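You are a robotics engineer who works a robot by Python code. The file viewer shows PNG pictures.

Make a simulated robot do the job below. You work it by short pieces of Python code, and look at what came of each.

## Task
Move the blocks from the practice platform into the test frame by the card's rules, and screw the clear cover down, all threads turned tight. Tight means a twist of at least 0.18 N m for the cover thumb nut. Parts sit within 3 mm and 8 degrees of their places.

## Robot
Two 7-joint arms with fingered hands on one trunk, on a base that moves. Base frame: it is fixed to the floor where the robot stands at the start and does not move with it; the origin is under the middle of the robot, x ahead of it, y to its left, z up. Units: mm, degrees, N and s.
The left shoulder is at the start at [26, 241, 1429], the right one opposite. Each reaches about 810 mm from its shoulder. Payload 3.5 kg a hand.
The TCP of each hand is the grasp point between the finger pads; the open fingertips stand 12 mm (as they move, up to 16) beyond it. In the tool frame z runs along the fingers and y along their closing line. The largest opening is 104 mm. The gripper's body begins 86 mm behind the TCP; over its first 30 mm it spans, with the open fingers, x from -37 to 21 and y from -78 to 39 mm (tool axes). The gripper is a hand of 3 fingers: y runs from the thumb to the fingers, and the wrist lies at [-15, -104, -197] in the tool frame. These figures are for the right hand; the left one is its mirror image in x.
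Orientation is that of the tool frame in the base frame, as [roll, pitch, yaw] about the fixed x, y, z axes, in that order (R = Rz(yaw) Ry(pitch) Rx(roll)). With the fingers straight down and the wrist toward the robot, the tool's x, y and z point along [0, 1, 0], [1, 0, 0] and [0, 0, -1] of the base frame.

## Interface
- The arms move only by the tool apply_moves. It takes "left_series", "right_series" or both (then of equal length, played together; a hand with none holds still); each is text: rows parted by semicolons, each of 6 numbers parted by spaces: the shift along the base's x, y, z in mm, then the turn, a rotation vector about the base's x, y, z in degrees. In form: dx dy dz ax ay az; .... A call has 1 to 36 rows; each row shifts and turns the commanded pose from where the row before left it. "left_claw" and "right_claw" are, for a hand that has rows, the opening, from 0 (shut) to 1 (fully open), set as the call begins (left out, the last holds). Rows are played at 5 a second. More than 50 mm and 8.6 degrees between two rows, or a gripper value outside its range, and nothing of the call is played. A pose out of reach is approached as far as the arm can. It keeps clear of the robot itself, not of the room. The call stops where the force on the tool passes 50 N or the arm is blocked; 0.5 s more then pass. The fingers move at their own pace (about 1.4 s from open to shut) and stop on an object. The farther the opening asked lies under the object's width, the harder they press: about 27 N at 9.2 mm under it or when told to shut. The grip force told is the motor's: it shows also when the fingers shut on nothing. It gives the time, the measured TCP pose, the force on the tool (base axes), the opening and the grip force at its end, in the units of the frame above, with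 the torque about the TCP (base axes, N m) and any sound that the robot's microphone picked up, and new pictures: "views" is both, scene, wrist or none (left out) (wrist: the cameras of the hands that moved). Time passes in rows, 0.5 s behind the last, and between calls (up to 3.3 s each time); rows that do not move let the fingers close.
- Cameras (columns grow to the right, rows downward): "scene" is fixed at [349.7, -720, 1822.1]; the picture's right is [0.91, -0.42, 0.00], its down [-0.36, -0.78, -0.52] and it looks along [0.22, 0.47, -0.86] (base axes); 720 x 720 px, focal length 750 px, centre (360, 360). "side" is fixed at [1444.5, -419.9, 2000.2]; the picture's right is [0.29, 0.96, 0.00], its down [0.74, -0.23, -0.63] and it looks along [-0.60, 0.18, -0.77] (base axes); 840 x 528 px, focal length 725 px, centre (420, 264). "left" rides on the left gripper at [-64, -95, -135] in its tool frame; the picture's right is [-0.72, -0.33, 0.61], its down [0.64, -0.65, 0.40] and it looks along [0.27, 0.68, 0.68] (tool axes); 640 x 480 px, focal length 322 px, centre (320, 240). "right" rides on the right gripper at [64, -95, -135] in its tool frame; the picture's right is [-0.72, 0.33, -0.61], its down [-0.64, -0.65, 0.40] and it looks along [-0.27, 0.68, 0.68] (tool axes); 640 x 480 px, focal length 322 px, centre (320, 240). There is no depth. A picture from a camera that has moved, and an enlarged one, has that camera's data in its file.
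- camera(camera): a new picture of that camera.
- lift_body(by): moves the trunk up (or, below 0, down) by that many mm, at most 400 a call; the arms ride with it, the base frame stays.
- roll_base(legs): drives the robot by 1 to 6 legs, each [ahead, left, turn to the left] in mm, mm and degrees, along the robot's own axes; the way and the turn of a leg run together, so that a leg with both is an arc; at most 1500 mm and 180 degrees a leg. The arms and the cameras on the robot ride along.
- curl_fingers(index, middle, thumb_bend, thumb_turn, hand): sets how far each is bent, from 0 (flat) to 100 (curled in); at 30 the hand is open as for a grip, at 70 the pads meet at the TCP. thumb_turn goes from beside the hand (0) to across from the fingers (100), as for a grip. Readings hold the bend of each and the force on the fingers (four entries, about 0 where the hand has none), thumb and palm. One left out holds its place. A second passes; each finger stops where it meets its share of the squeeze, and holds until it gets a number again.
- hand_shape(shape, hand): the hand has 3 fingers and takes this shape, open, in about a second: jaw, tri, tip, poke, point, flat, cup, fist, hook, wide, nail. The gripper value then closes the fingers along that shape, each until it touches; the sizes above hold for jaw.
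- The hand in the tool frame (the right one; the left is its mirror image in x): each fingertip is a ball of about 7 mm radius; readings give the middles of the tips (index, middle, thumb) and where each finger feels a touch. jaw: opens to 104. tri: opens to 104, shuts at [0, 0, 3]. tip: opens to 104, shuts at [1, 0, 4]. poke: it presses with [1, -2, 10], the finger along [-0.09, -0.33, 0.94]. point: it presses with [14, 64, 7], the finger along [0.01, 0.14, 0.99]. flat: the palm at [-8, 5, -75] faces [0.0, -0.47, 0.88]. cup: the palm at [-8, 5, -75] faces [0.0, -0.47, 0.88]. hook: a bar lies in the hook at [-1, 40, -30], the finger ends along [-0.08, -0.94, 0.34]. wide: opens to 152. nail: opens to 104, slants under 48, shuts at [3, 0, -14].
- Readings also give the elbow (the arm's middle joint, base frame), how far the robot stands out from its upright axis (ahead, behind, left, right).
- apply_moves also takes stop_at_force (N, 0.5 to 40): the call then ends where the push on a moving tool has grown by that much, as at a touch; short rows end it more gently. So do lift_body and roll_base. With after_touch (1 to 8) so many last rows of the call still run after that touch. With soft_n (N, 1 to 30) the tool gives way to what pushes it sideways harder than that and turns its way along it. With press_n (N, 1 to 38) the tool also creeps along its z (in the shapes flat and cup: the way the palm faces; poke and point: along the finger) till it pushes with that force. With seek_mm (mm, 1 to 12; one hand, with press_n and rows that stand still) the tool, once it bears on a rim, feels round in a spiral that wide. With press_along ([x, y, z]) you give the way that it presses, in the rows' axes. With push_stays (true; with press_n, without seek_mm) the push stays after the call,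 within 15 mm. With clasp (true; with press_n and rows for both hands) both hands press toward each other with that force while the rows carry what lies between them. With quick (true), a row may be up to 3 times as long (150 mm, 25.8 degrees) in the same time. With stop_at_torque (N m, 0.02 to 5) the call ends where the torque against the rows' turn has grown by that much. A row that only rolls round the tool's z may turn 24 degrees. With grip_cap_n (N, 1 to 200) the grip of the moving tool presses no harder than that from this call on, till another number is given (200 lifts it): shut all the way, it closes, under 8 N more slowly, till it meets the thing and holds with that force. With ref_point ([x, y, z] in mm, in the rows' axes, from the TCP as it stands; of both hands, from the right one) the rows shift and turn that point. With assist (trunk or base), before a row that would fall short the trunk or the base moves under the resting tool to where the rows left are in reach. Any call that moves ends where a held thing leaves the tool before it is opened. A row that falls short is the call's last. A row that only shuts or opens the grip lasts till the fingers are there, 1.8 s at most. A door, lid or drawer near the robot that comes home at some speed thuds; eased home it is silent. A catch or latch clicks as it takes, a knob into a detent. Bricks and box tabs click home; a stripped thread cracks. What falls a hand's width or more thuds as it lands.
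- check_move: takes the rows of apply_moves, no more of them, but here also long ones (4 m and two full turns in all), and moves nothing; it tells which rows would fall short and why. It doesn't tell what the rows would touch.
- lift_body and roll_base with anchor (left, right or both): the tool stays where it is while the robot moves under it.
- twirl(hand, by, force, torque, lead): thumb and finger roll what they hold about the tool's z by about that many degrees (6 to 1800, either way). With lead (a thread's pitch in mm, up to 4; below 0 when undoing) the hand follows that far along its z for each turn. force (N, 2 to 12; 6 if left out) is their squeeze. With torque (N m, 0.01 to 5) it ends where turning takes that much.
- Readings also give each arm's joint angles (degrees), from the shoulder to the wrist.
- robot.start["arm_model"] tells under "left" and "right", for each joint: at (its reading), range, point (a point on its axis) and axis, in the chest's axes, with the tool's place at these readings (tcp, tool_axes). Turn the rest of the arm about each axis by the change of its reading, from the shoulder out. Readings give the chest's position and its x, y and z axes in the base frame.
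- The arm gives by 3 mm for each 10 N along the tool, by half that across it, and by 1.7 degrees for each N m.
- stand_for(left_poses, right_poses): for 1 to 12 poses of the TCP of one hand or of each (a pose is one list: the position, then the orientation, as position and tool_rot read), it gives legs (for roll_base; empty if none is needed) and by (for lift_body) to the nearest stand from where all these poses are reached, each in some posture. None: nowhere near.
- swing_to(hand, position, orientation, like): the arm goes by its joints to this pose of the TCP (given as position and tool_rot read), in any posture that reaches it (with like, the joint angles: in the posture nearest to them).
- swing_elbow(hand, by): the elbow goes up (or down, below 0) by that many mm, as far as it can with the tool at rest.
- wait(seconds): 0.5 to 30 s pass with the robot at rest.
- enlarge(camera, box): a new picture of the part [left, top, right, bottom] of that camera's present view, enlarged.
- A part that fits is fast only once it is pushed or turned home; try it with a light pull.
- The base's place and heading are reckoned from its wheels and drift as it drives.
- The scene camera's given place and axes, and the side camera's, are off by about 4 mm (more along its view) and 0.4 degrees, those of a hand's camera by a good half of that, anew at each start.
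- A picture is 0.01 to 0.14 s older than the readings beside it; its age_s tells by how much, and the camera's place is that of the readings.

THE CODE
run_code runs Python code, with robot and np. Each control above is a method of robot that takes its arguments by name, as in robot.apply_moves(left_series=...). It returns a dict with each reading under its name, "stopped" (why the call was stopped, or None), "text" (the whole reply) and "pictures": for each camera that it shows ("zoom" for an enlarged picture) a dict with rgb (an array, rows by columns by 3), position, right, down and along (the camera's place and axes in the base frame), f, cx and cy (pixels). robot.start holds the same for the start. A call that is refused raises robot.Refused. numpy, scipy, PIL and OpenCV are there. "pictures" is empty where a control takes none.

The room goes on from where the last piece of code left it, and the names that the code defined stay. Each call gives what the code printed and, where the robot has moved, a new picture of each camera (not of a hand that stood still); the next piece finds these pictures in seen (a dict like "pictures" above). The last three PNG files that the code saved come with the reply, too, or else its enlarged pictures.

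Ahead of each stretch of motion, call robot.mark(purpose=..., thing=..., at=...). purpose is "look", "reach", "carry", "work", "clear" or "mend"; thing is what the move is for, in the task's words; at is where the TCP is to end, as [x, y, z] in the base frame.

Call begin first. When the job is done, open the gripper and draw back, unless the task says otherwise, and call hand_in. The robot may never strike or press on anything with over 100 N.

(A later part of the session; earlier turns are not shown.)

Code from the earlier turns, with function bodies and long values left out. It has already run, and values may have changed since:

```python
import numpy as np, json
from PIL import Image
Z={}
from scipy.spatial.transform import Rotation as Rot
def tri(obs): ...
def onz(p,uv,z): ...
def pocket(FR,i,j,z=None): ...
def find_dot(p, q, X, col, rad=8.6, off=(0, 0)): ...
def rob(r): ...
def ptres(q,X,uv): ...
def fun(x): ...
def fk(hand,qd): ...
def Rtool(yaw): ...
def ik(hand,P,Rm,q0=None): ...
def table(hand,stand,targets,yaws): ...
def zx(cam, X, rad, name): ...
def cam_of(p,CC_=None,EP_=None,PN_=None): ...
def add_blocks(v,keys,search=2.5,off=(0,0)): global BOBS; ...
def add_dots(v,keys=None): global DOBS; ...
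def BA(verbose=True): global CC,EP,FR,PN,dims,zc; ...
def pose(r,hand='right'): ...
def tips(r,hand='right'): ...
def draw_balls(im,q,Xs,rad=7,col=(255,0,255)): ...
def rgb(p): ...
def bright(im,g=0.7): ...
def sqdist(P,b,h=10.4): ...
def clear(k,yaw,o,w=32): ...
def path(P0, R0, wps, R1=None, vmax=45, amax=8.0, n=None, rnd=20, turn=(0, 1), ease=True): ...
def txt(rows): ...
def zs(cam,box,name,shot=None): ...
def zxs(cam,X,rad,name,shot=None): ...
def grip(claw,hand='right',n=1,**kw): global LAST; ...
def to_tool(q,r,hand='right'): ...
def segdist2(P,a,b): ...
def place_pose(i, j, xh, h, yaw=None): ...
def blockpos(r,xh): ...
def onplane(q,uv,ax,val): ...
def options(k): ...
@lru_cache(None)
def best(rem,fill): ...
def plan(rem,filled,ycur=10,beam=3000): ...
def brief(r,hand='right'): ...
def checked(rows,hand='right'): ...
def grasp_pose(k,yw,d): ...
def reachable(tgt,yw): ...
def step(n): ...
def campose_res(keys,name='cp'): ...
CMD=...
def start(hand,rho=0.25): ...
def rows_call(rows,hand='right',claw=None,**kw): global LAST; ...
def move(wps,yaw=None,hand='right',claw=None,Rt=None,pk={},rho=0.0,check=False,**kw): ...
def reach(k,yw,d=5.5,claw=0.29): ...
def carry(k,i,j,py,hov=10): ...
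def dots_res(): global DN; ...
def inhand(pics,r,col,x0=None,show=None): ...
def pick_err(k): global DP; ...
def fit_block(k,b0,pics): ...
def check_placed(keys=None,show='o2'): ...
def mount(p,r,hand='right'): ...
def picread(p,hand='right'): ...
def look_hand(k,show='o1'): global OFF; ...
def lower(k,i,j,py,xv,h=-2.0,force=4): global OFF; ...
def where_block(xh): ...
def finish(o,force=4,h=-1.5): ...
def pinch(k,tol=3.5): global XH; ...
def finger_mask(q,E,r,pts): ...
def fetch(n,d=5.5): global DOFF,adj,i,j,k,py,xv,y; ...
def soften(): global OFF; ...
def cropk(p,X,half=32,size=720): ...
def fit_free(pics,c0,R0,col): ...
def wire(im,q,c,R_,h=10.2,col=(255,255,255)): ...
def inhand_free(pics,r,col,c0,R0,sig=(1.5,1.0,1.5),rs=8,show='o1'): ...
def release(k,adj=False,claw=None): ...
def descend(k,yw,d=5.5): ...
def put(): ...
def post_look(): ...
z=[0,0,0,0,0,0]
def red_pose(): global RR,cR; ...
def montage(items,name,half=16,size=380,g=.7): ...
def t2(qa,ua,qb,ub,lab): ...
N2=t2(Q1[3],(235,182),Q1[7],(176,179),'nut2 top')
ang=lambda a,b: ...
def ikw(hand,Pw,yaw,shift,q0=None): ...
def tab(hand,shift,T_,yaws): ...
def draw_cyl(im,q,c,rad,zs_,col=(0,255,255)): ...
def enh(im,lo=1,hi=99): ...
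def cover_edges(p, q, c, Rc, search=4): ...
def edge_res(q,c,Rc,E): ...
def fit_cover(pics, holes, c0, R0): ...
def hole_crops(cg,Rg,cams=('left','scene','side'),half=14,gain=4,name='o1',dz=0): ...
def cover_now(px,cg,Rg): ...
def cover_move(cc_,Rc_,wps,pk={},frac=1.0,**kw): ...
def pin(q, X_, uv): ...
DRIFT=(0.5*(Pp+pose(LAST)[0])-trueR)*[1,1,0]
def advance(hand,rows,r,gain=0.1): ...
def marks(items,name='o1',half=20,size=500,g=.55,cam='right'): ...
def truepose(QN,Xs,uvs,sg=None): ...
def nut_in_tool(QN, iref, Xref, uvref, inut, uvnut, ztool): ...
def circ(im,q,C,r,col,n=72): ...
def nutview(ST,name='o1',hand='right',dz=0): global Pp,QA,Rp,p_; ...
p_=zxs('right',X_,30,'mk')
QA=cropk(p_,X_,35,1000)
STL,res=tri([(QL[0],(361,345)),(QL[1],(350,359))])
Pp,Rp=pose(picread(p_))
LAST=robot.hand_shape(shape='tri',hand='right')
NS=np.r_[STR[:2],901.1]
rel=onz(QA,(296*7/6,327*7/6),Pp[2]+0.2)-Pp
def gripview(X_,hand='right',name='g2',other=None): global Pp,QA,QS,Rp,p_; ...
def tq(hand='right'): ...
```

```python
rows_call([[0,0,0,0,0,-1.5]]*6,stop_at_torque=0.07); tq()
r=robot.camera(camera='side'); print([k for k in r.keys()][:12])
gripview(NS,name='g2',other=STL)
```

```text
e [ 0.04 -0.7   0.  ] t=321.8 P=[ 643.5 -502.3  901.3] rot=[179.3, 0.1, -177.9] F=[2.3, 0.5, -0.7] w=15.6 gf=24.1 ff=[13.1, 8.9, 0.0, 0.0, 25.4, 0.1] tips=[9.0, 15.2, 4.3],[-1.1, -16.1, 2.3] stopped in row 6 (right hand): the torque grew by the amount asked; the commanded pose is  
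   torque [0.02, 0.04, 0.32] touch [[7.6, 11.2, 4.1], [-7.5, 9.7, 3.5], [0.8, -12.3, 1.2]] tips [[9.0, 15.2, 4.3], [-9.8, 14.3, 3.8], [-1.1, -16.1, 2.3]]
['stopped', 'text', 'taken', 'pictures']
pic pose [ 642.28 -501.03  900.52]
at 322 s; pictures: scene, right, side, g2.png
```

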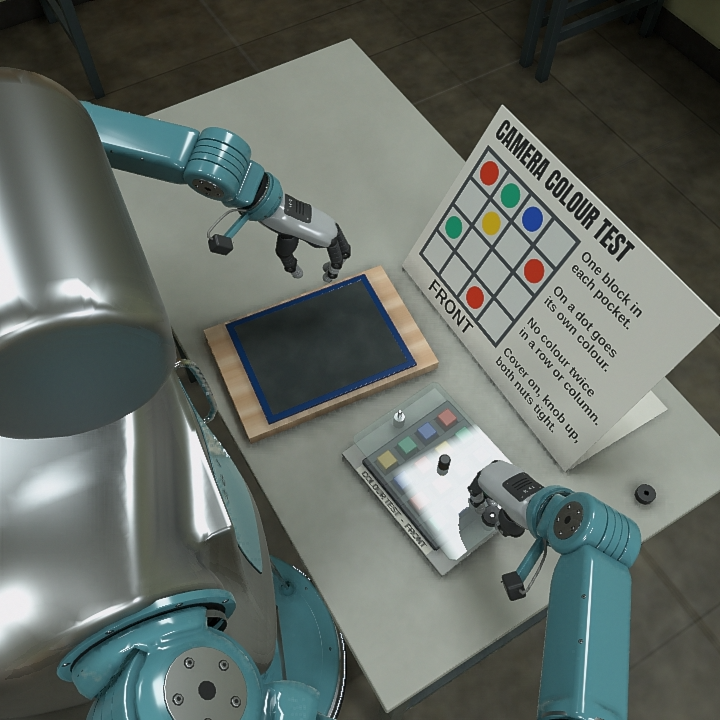

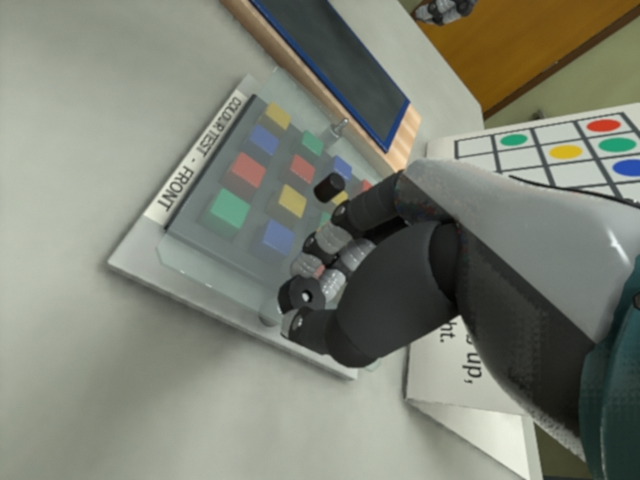

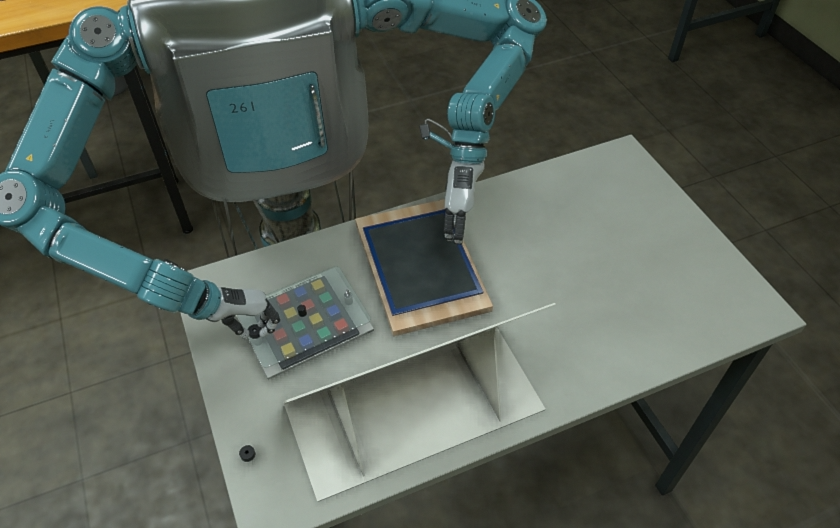

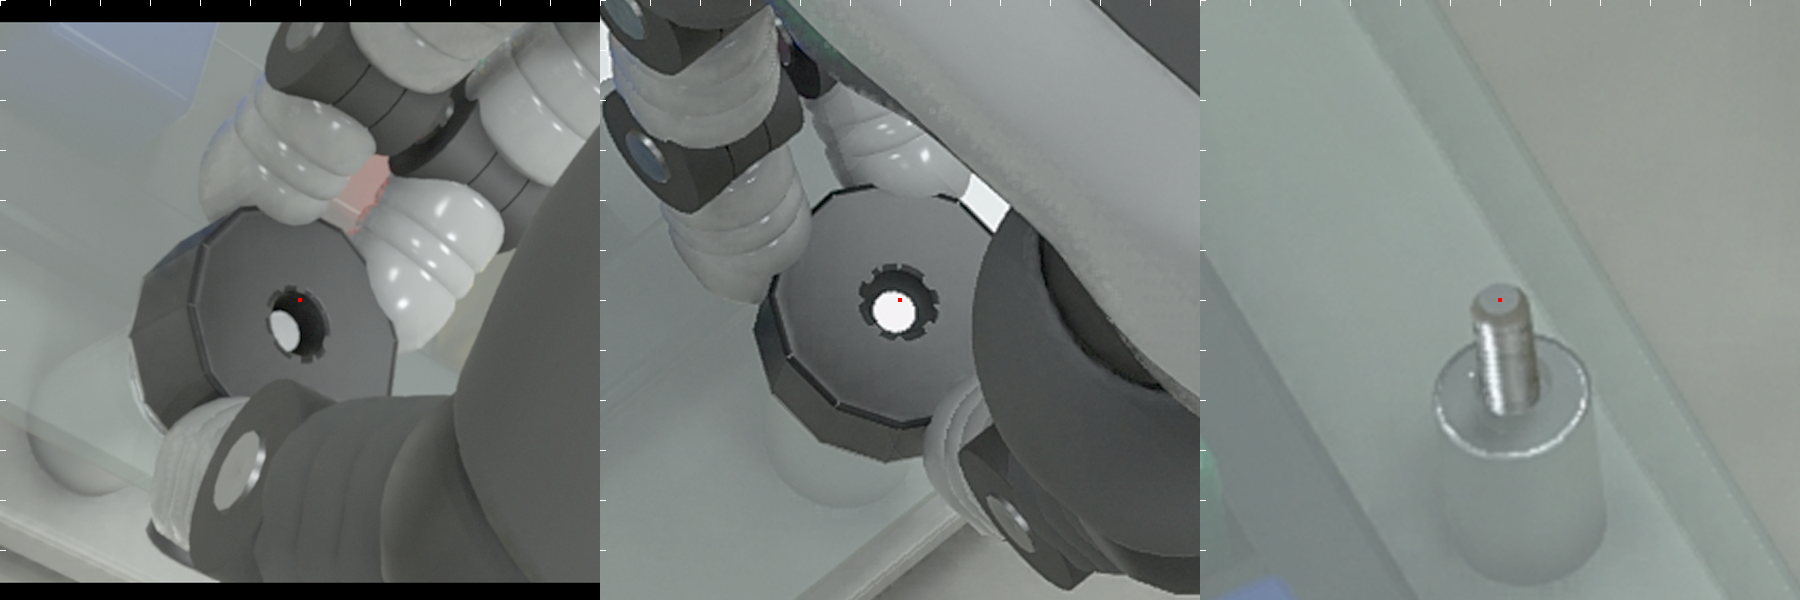

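```python
sc=cam_of(zs('scene',[0,0,720,720],'full_sc')); sd=cam_of(zs('side',[0,0,840,528],'full_sd'))
def fullpx(q,uv,W): k=q['rgb'].shape[1]/W if 'rgb' in q else 1; return (uv[0]*k,uv[1]*k)
ksc=rgb(Z['full_sc']).shape[1]/720; ksd=rgb(Z['full_sd']).shape[1]/840; print(ksc,ksd)
TR_,e=tri([(sc,np.array((719,318))*ksc),(sd,np.array((285,402))*ksd)]); print('top right',TR_,e)
TL_,e=tri([(sc,np.array((502,105))*ksc),(sd,np.array((555,303))*ksd)]); print('top left',TL_,e)
BR_=onz(sc,np.array((568,471))*ksc,850); BL_=onz(sc,np.array((403,268))*ksc,850); KR_=onz(sc,np.array((667,408))*ksc,851); print(BR_,BL_,KR_)
CARD=np.array([BR_+(TR_-BR_)*a+(BL_-BR_)*b for a in np.linspace(0,1,70) for b in np.linspace(0,1,80)])
def clear(P,R_,ymax=50):
    L=(CARD-P)@R_
    lo=np.array([-37,-78,-129]);hi=np.array([26,ymax,12]); d1=np.linalg.norm(np.maximum(0,np.maximum(lo-L,L-hi)),axis=1).min()
    d2=np.linalg.norm(L-[64,-95,-135],axis=1).min()-25; d3=np.linalg.norm(L-[-15,-104,-197],axis=1).min()-55
    return np.round([d1,d2,d3])
def sweep(rows,hand='right'):
    P,R_=CMD[hand]; o=[]
    for w in rows:
        P=P+w[:3]; R_=Rot.from_rotvec(np.radians(w[3:])).as_matrix()@R_; o.append(clear(P,R_))
    return np.min(o,0)
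yaw2=14.1; G2=np.r_[N2[:2],863.6]
C0=CMD['right'][0].copy()
W=[C0+[0,0,32],[750,-575,935],[G2[0],G2[1],915],G2+[0,0,22]]
rows=path(*CMD['right'],W,Rtool(yaw2),turn=(.12,.85),vmax=32); print(len(rows),sweep(rows),clear(G2,Rtool(yaw2)))
print(robot.check_move(right_series=txt(np.vstack([rows,[0,0,-22,0,0,0]])))['text'])
```

```text
1.0 1.0
top right [ 926.88 -459.17 1115.68] [3.64, 3.64]
top left [ 881.    -41.94 1115.38] [0.22, 0.22]
[ 784.08 -475.91  850.  ] [733.18 -60.31 850.  ] [ 969.35 -452.88  851.  ]
13 [ 45.  95. 127.] [ 55.  85. 119.]
every row is in reach
right fingertips at the last pose, as now bent (base frame): [[869.0, -539.0, 859.0], [874.0, -556.0, 859.0], [843.0, -558.0, 861.0]]
at 322 s; pictures: scene, side, 703_zoom.png, 704_zoom.png
```

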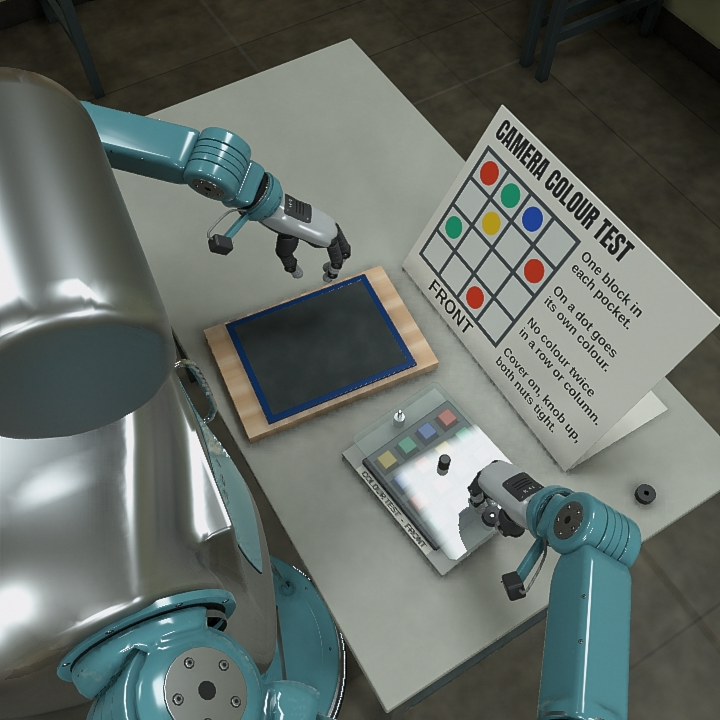

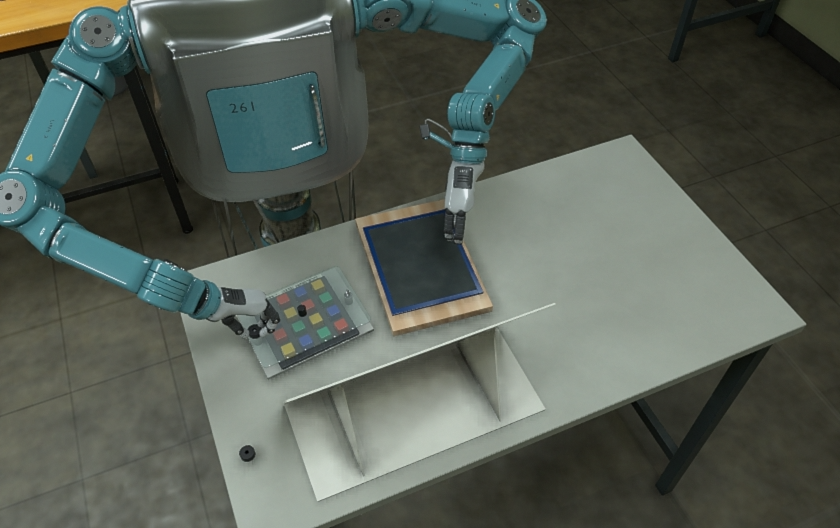

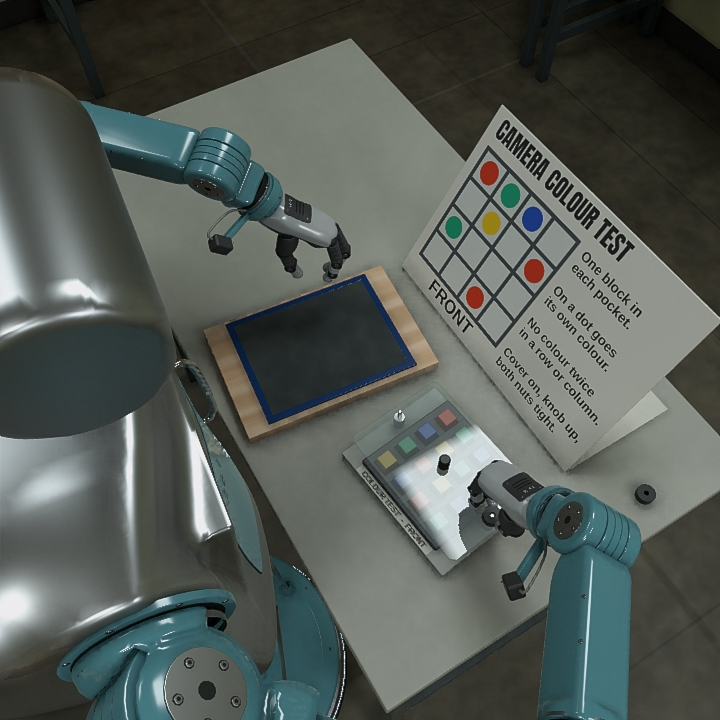

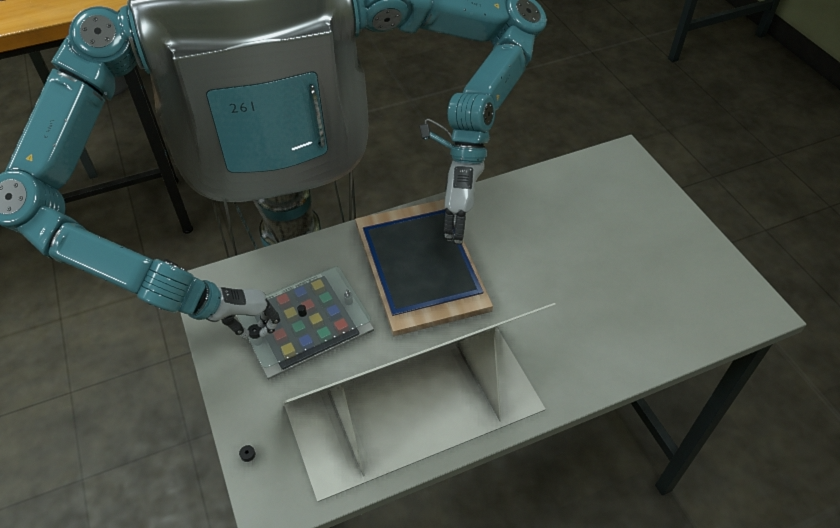

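```python
P,R_=pose(LAST); yw=LAST['right_tool_rot'][2]-90
CMD['right']=[CMD['right'][0],Rot.from_rotvec(.5*Rot.from_matrix(R_@Rtool(yw).T).as_rotvec()).as_matrix()@Rtool(yw)]
C0=CMD['right'][0].copy(); G2=np.r_[N2[:2],865.0]
robot.mark(purpose='clear',thing='cover thumb nut',at=[644,-502,930])
grip(0.38)
robot.mark(purpose='reach',thing='cover thumb nut',at=[float(v) for v in (G2+DRIFT).round(0)])
W=[C0+[0,0,34],[750,-572,935],[G2[0],G2[1],912],G2]
move(W,yaw=yaw2,pk=dict(turn=(.12,.8),vmax=32,rnd=16),check=True); tq()
gripview(N2,name='g2')
```

```text
t=323.2 P=[ 643.1 -502.3  901.3] rot=[179.4, 0.0, -178.4] F=[0.1, 0.4, -0.2] w=39.6 gf=0.1 ff=[0.1, 0.1, 0.0, 0.1, 0.0, 0.0] tips=[9.5, 27.0, 4.4],[-0.2, -28.4, 2.9]  
rows 15 e [-1.21  0.01 -0.3 ] t=326.7 P=[ 856.6 -552.5  864.7] rot=[179.8, 0.0, 103.7] F=[-0.9, -0.2, 0.8] w=39.8 gf=0.0 ff=[0.0, 0.0, 0.1, 0.0, 0.0, 0.0] tips=[9.5, 27.0, 4.4],[-0.2, -28.4, 2.9]  
    miss [-0.05 -1.34 -0.3 ]
   torque [0.01, -0.01, 0.0] touch None tips [[9.5, 27.0, 4.4], [-8.9, 26.8, 4.1], [-0.2, -28.4, 2.9]]
pic pose [ 856.36 -549.99  865.  ]
at 327 s; pictures: scene, right, side, g2.png
```

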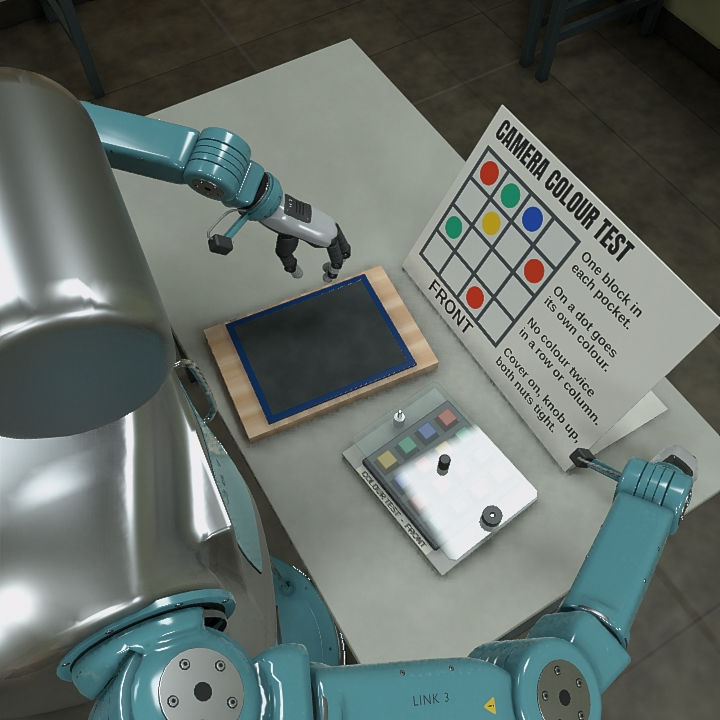

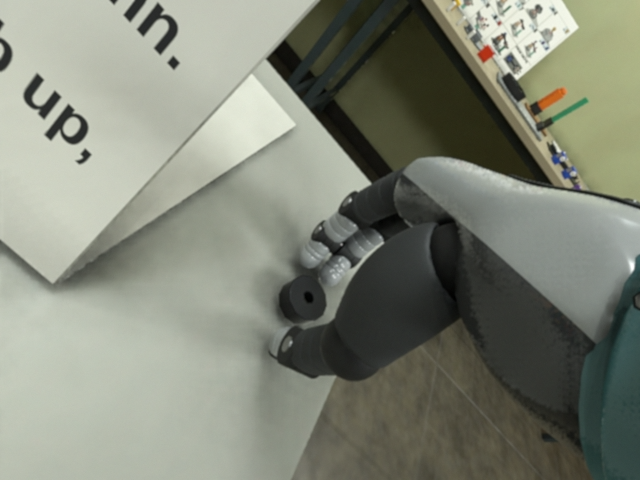

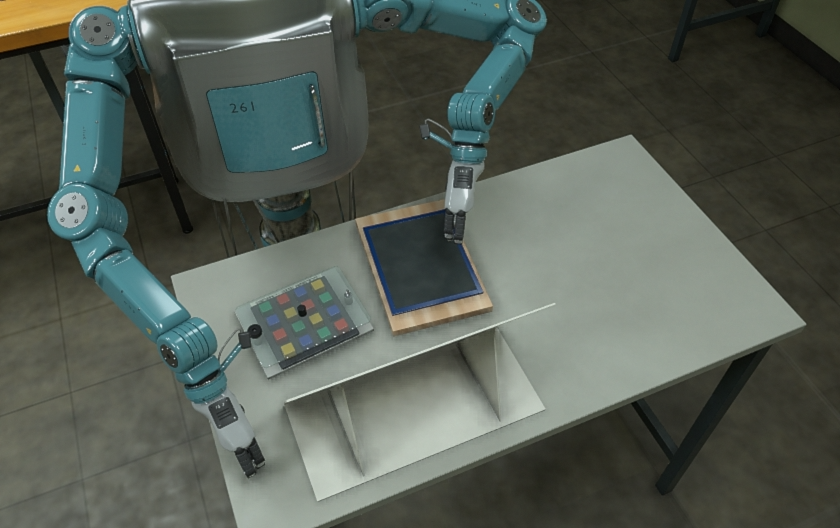

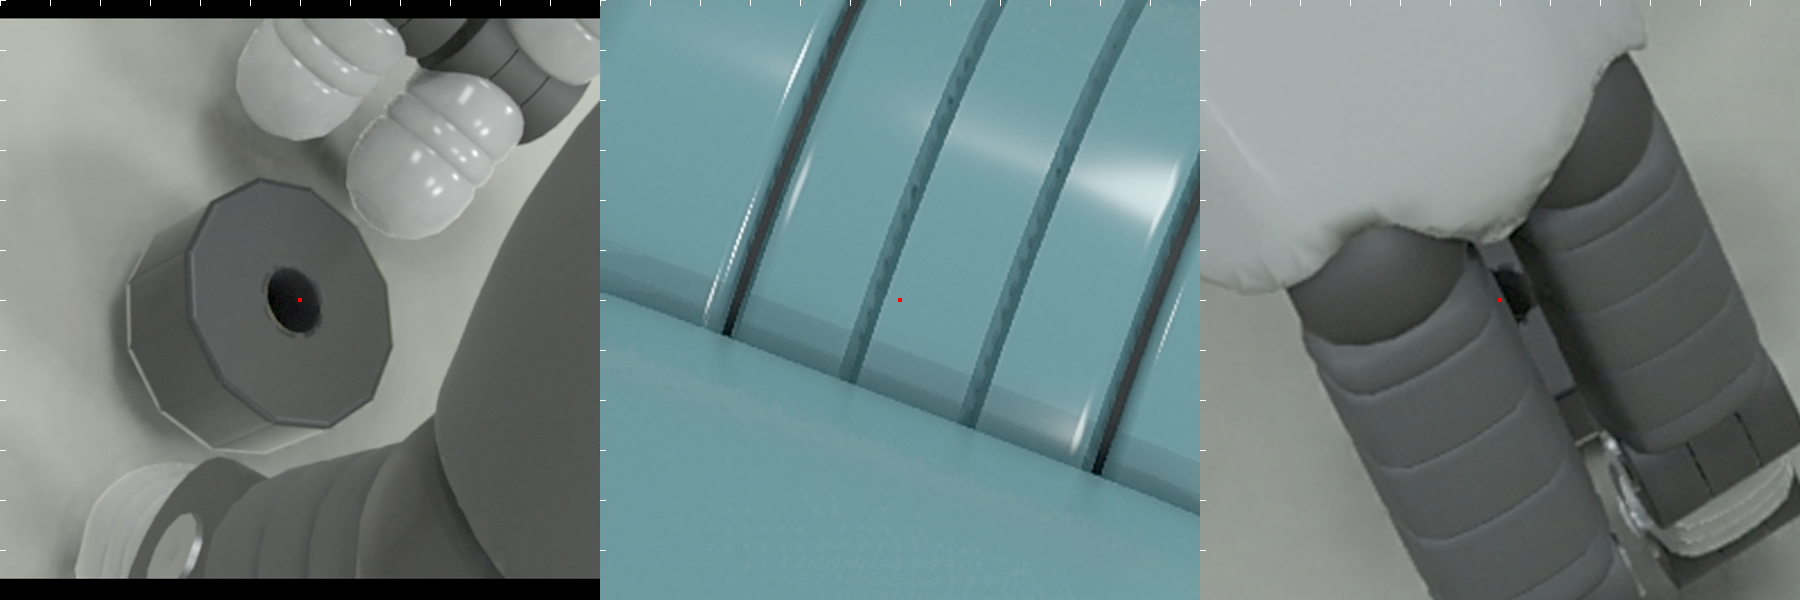

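```python
print(Rp.T@(onz(QA,(293,301),Pp[2]+.2)-Pp))
grip(0.0,grip_cap_n=9); tq()
gripview(N2,name='g2')
for yw in (60,90,120,150,170):
    T=np.r_[STL[:2],917.5]; C0=CMD['right'][0].copy()
    W=[C0+[0,0,45],[740,-545,945],[T[0],T[1],945],T]
    rows=path(*CMD['right'],W,Rtool(yw),turn=(.1,.9),vmax=40)
    ex=[[0,0,-14,0,0,0]]+[[0,0,0,0,0,-20]]*10
    r=robot.check_move(right_series=txt(np.vstack([rows,ex]))); print(yw,len(rows),sweep(rows),r['text'].split('\n')[0][:230])
```

```text
[-0.44 -0.8  -0.21]
t=328.2 P=[ 856.4 -552.9  864.8] rot=[179.8, 0.0, 103.7] F=[-1.4, 1.0, 1.4] w=18.3 gf=5.2 ff=[1.8, 2.8, 0.0, 0.0, 4.7, 0.0] tips=[9.5, 15.8, 4.2],[-0.5, -18.1, 3.2]  
   torque [0.02, 0.02, -0.02] touch [[4.6, 10.3, 3.8], [-5.7, 9.2, 4.2], [-0.2, -13.0, 2.9]] tips [[9.5, 15.8, 4.2], [-9.4, 15.0, 3.3], [-0.5, -18.1, 3.2]]
pic pose [ 856.17 -550.26  865.12]
60 15 [ 33.  91. 124.] right hand would fall short: row 24, 25, 26 (row 24: joint 2, 6 at its end (1 is at the shoulder); short by 2.0 mm and 19.0 degrees; the last pose is in reach with the trunk moved by -150.0 mm; with assist the robot looks for a pl
90 15 [ 31.  91. 124.] right hand would fall short: row 25, 26 (row 25: joint 2, 6 at its end (1 is at the shoulder); short by 1.0 mm and 10.0 degrees; the last pose is in reach with the trunk moved by -150.0 mm; with assist the robot looks for a place 
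120 17 [ 24.  91. 124.] every row is in reach
150 22 [ 24.  89. 122.] every row is in reach
170 25 [ 22.  89. 122.] every row is in reach
at 328 s; pictures: scene, right, side, g2.png
```

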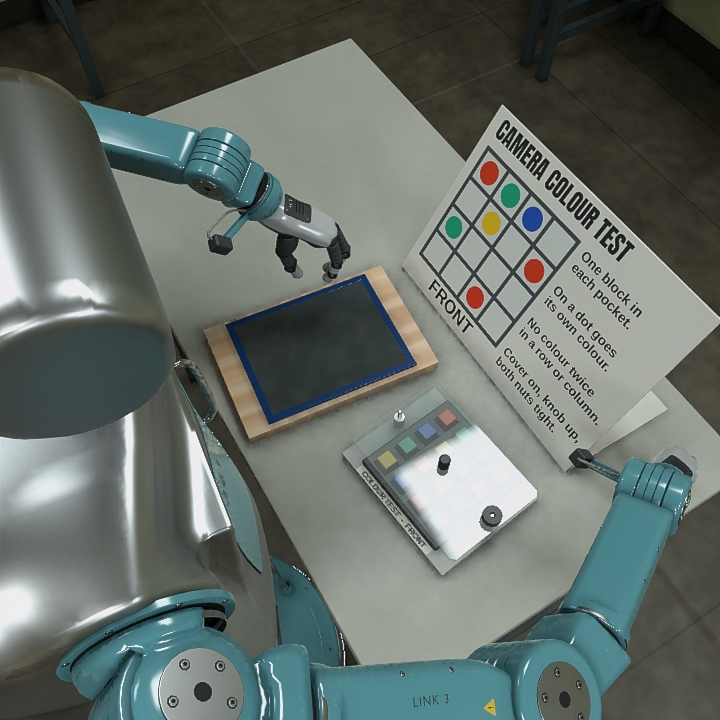

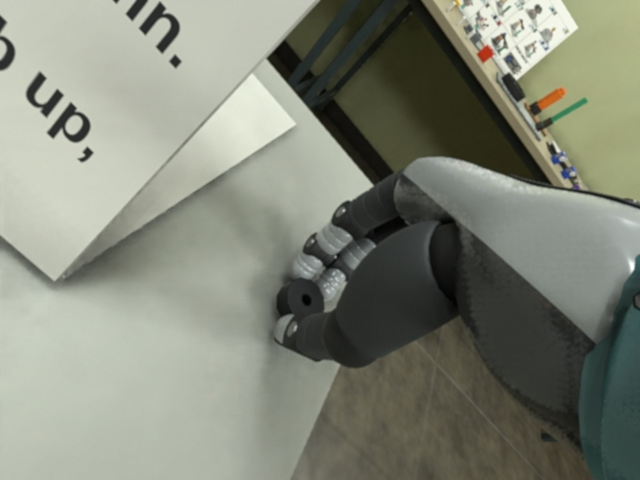

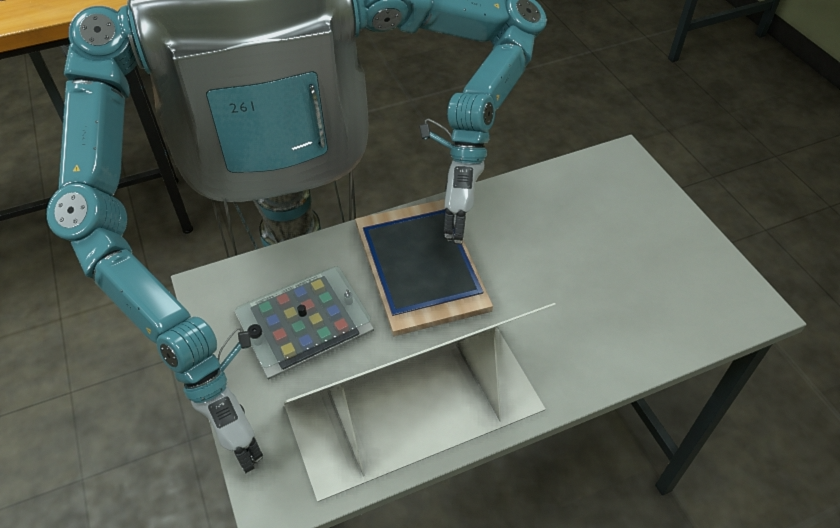

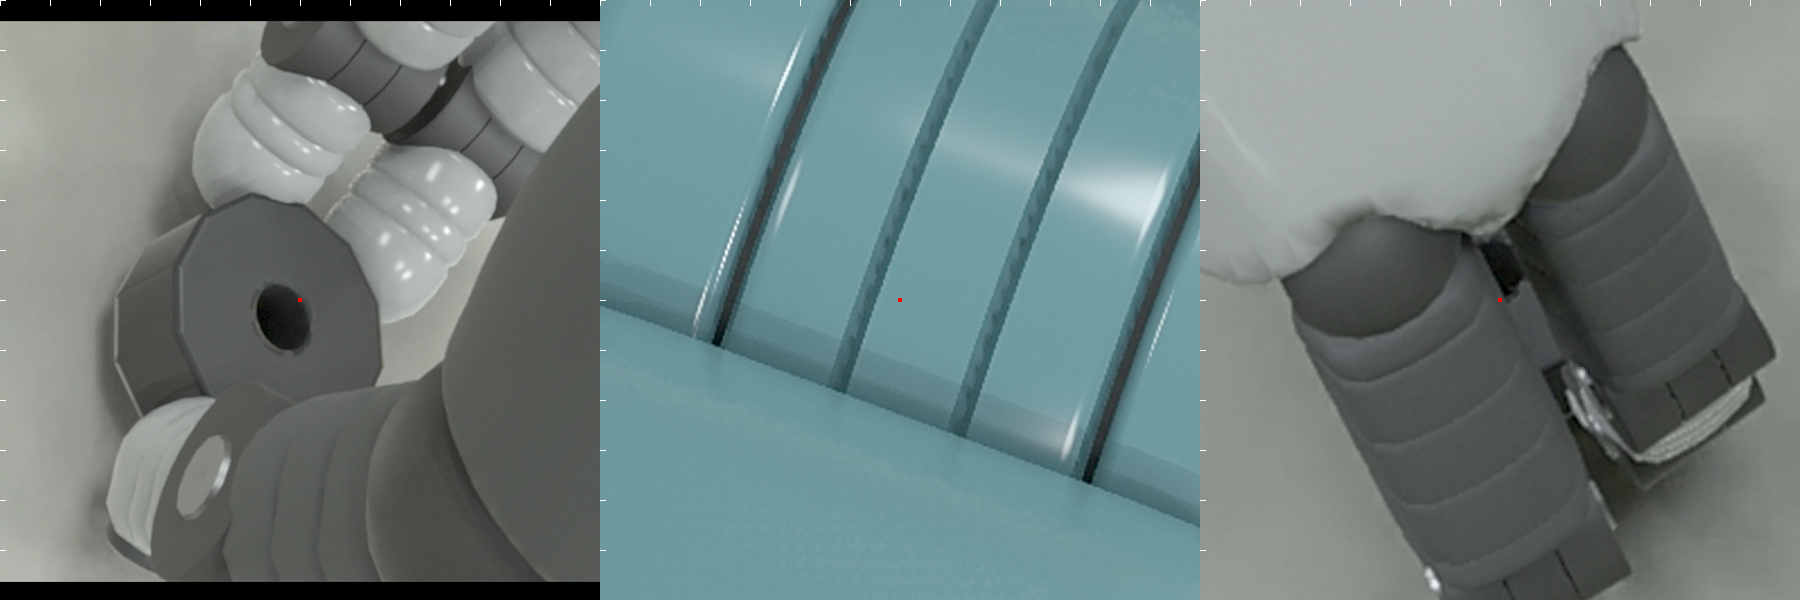

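```python
NT=Rp.T@(onz(QA,(284,317),Pp[2]+.1)-Pp); print(NT)
yawL=150
HOV=STL+np.array([0,0,15.3+4.5])-Rtool(yawL)@NT
T=HOV+np.array([1.5,-.5,0]); C0=CMD['right'][0].copy()
W=[C0+[0,0,50],[725,-560,948],[T[0],T[1],948],T]
pk=dict(turn=(.12,.9),vmax=40,amax=8.4,rnd=24)
rows=path(*CMD['right'],W,Rtool(yawL),**pk); print(len(rows),sweep(rows))
robot.mark(purpose='carry',thing='cover thumb nut',at=[float(v) for v in (T+DRIFT).round(0)])
move(W,yaw=yawL,pk=pk,check=True); tq()
nutview(STL,dz=8)
gripview(STL+[0,0,12],name='g2')
```

```text
[-0.03 -2.74 -0.12]
21 [ 31.  90. 123.]
rows 21 e [-0.06  0.71 -2.81] t=332.9 P=[ 599.4 -315.2  914.3] rot=[179.7, 0.1, -120.7] F=[-0.9, -0.2, -0.5] w=17.9 gf=8.7 ff=[3.6, 4.9, 0.0, 0.0, 7.8, 0.0] tips=[9.0, 13.6, 4.1],[0.0, -18.5, 3.0]  
    miss [ 1.1  -0.64 -2.81]
   torque [-0.03, -0.02, 0.03] touch [[6.3, 9.8, 4.5], [-6.2, 11.2, 3.5], [-0.2, -13.4, 3.3]] tips [[9.0, 13.6, 4.1], [-7.6, 14.9, 4.4], [0.0, -18.5, 3.0]]
pic pose [ 598.56 -315.31  914.59] nut top [ 600.93 -316.68  914.69] stud [ 599.19 -315.41  897.43]
pic pose [ 598.56 -315.31  914.59]
at 333 s; pictures: scene, right, side, o1.png, g2.png
```

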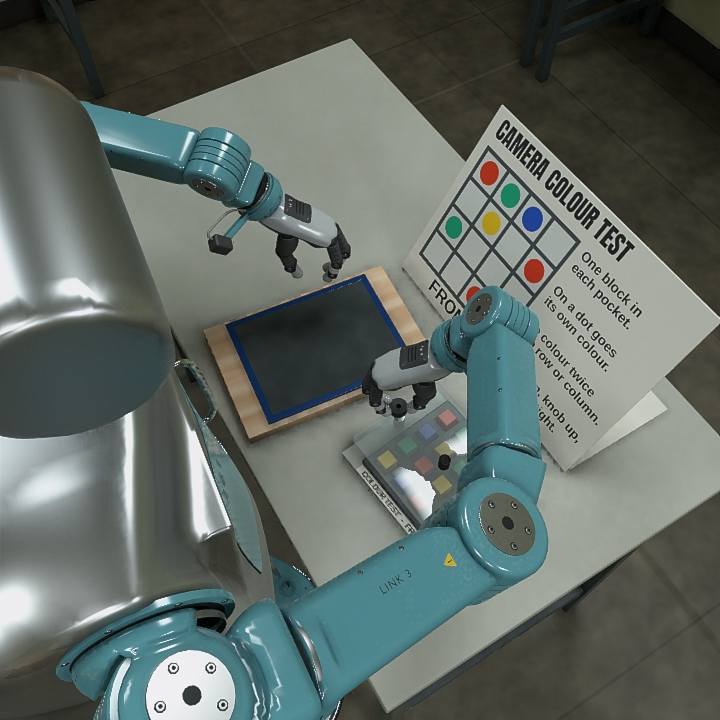

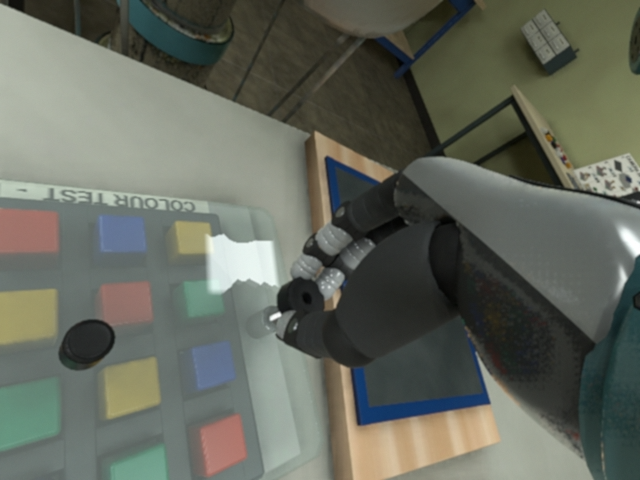

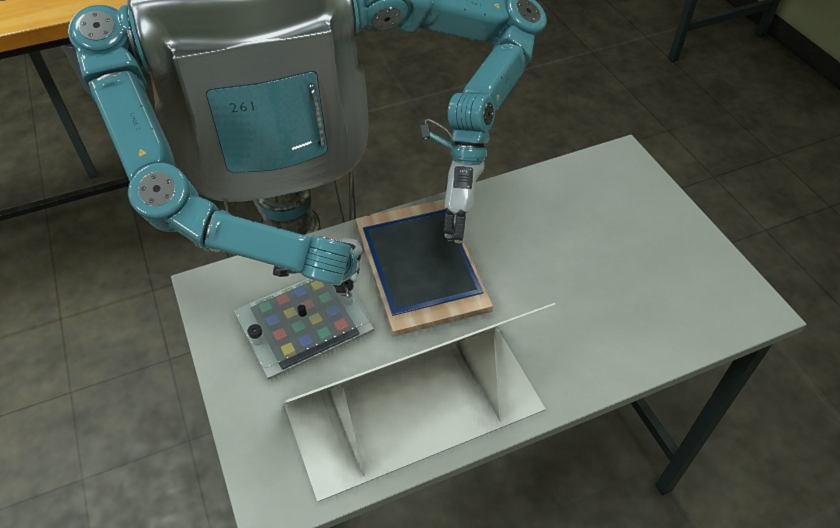

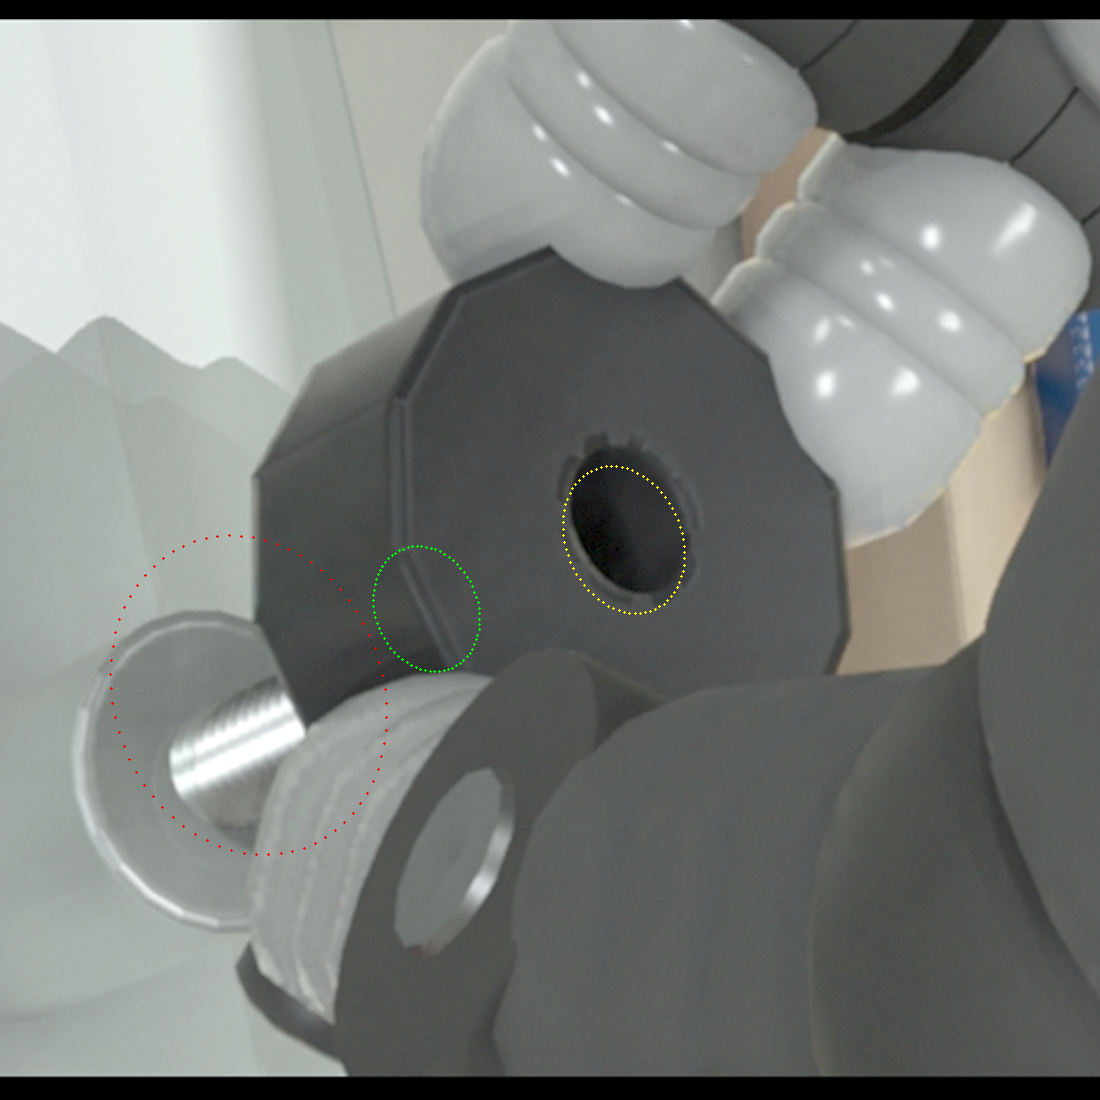

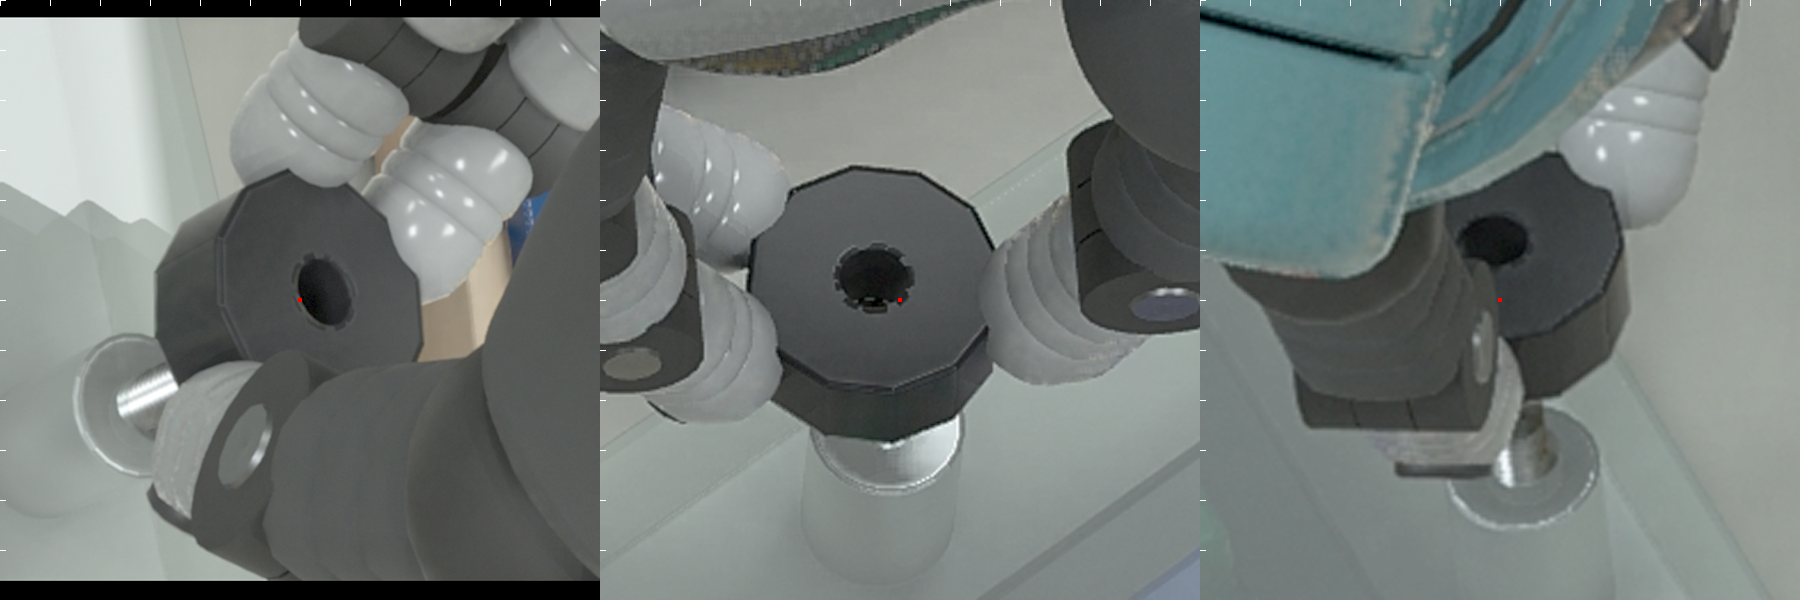

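```python
NW,e=tri([(QS[0],(274,278)),(QS[1],(294,241))]); print(NW,e,'stud',STL,'off',NW-STL)
q=pin(QA,np.r_[STL[:2],881.8]+DRIFT,(139,405)); print('hand cam nut at that z',onz(q,(324,290),NW[2])-DRIFT, 'cam shift',q['position']-QA['position'])
```

```text
[ 596.33 -314.81  915.36] [0.06, 0.06] stud [ 599.19 -315.41  897.43] off [-2.86  0.6  17.93]
hand cam nut at that z [ 595.88 -314.59  915.36] cam shift [-3.56  1.01  1.65]
at 333 s; pictures: none, as the robot has not moved
```

```python
robot.mark(purpose='carry',thing='cover thumb nut',at=[602,-316,903])
rows=[[1.6,-.35,0,0,0,0],[1.3,-.25,-.3,0,0,0],[0,0,-.7,0,0,0]]+[[0,0,-1,0,0,0]]*9+[[0,0,-.7,0,0,0]]*5
rows_call(rows,stop_at_force=2.5); print(LAST['stopped']); tq()
gripview(np.r_[STL[:2],903.5],name='g2')
```

```text
e [0.14 1.44 0.  ] t=335.0 P=[ 602.5 -315.   913. ] rot=[179.7, 0.1, -120.8] F=[-0.5, 0.4, 0.1] w=18.0 gf=8.9 ff=[3.4, 5.1, 0.1, 0.0, 8.1, 0.1] tips=[9.0, 13.6, 4.1],[0.0, -18.5, 3.0] stopped in row 8 (right hand): the force on the tool changed by as much as was asked; the  
stopped in row 8 (right hand): the force on the tool changed by as much as was asked; the commanded pose now lies on the row's line, as far along as the tool got
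   torque [-0.04, -0.01, 0.03] touch [[6.4, 9.8, 4.1], [-6.8, 9.6, 4.9], [-0.2, -13.4, 2.8]] tips [[9.0, 13.6, 4.1], [-9.0, 14.8, 3.7], [0.0, -18.5, 3.0]]
pic pose [ 600.6  -313.48  913.32]
at 335 s; pictures: scene, right, side, g2.png
```

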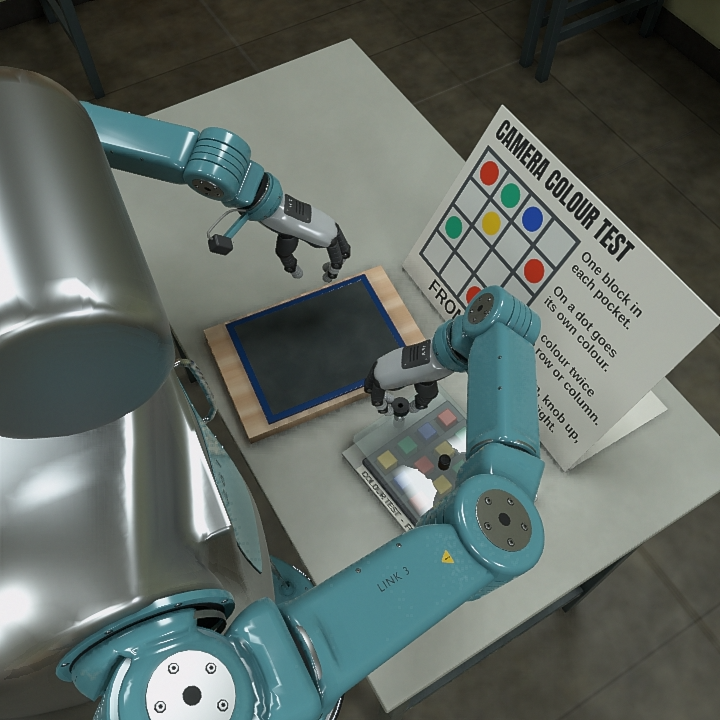

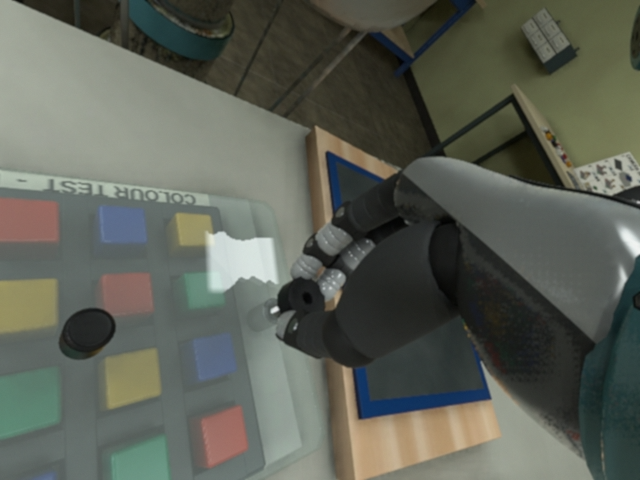

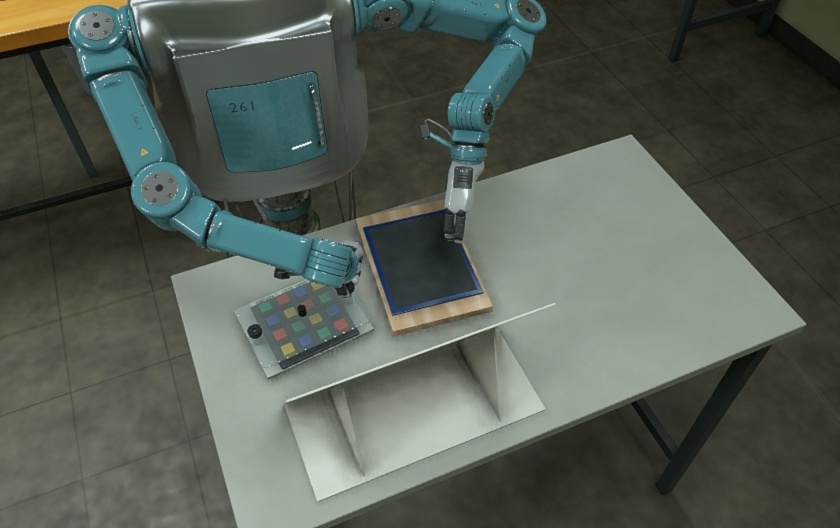

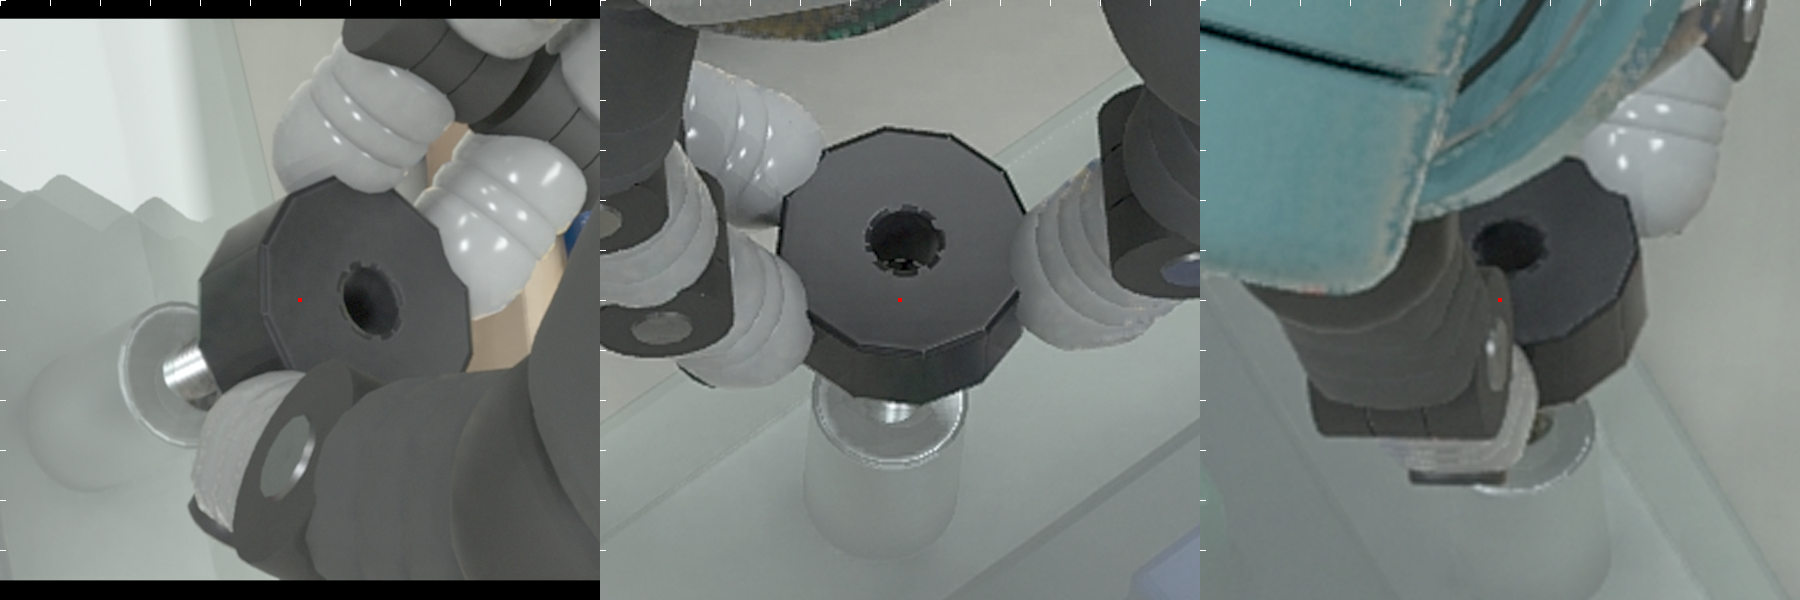

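```python
NW,e=tri([(QS[0],(305,240)),(QS[1],(309,246))]); print(NW,e,'stud',STL,'off',NW-STL)
q=pin(QA,np.r_[STL[:2],881.8]+DRIFT,(183,374)); print('hand cam nut at that z',onz(q,(370,300),NW[2])-DRIFT, 'cam shift',q['position']-QA['position'])
print(onz(QS[0],(291,402),881.8))
```

```text
[ 600.07 -313.86  912.94] [0.08, 0.08] stud [ 599.19 -315.41  897.43] off [ 0.88  1.55 15.51]
hand cam nut at that z [ 599.79 -313.41  912.94] cam shift [-1.75  0.05  0.58]
[ 599.06 -315.93  881.8 ]
at 335 s; pictures: none, as the robot has not moved
```

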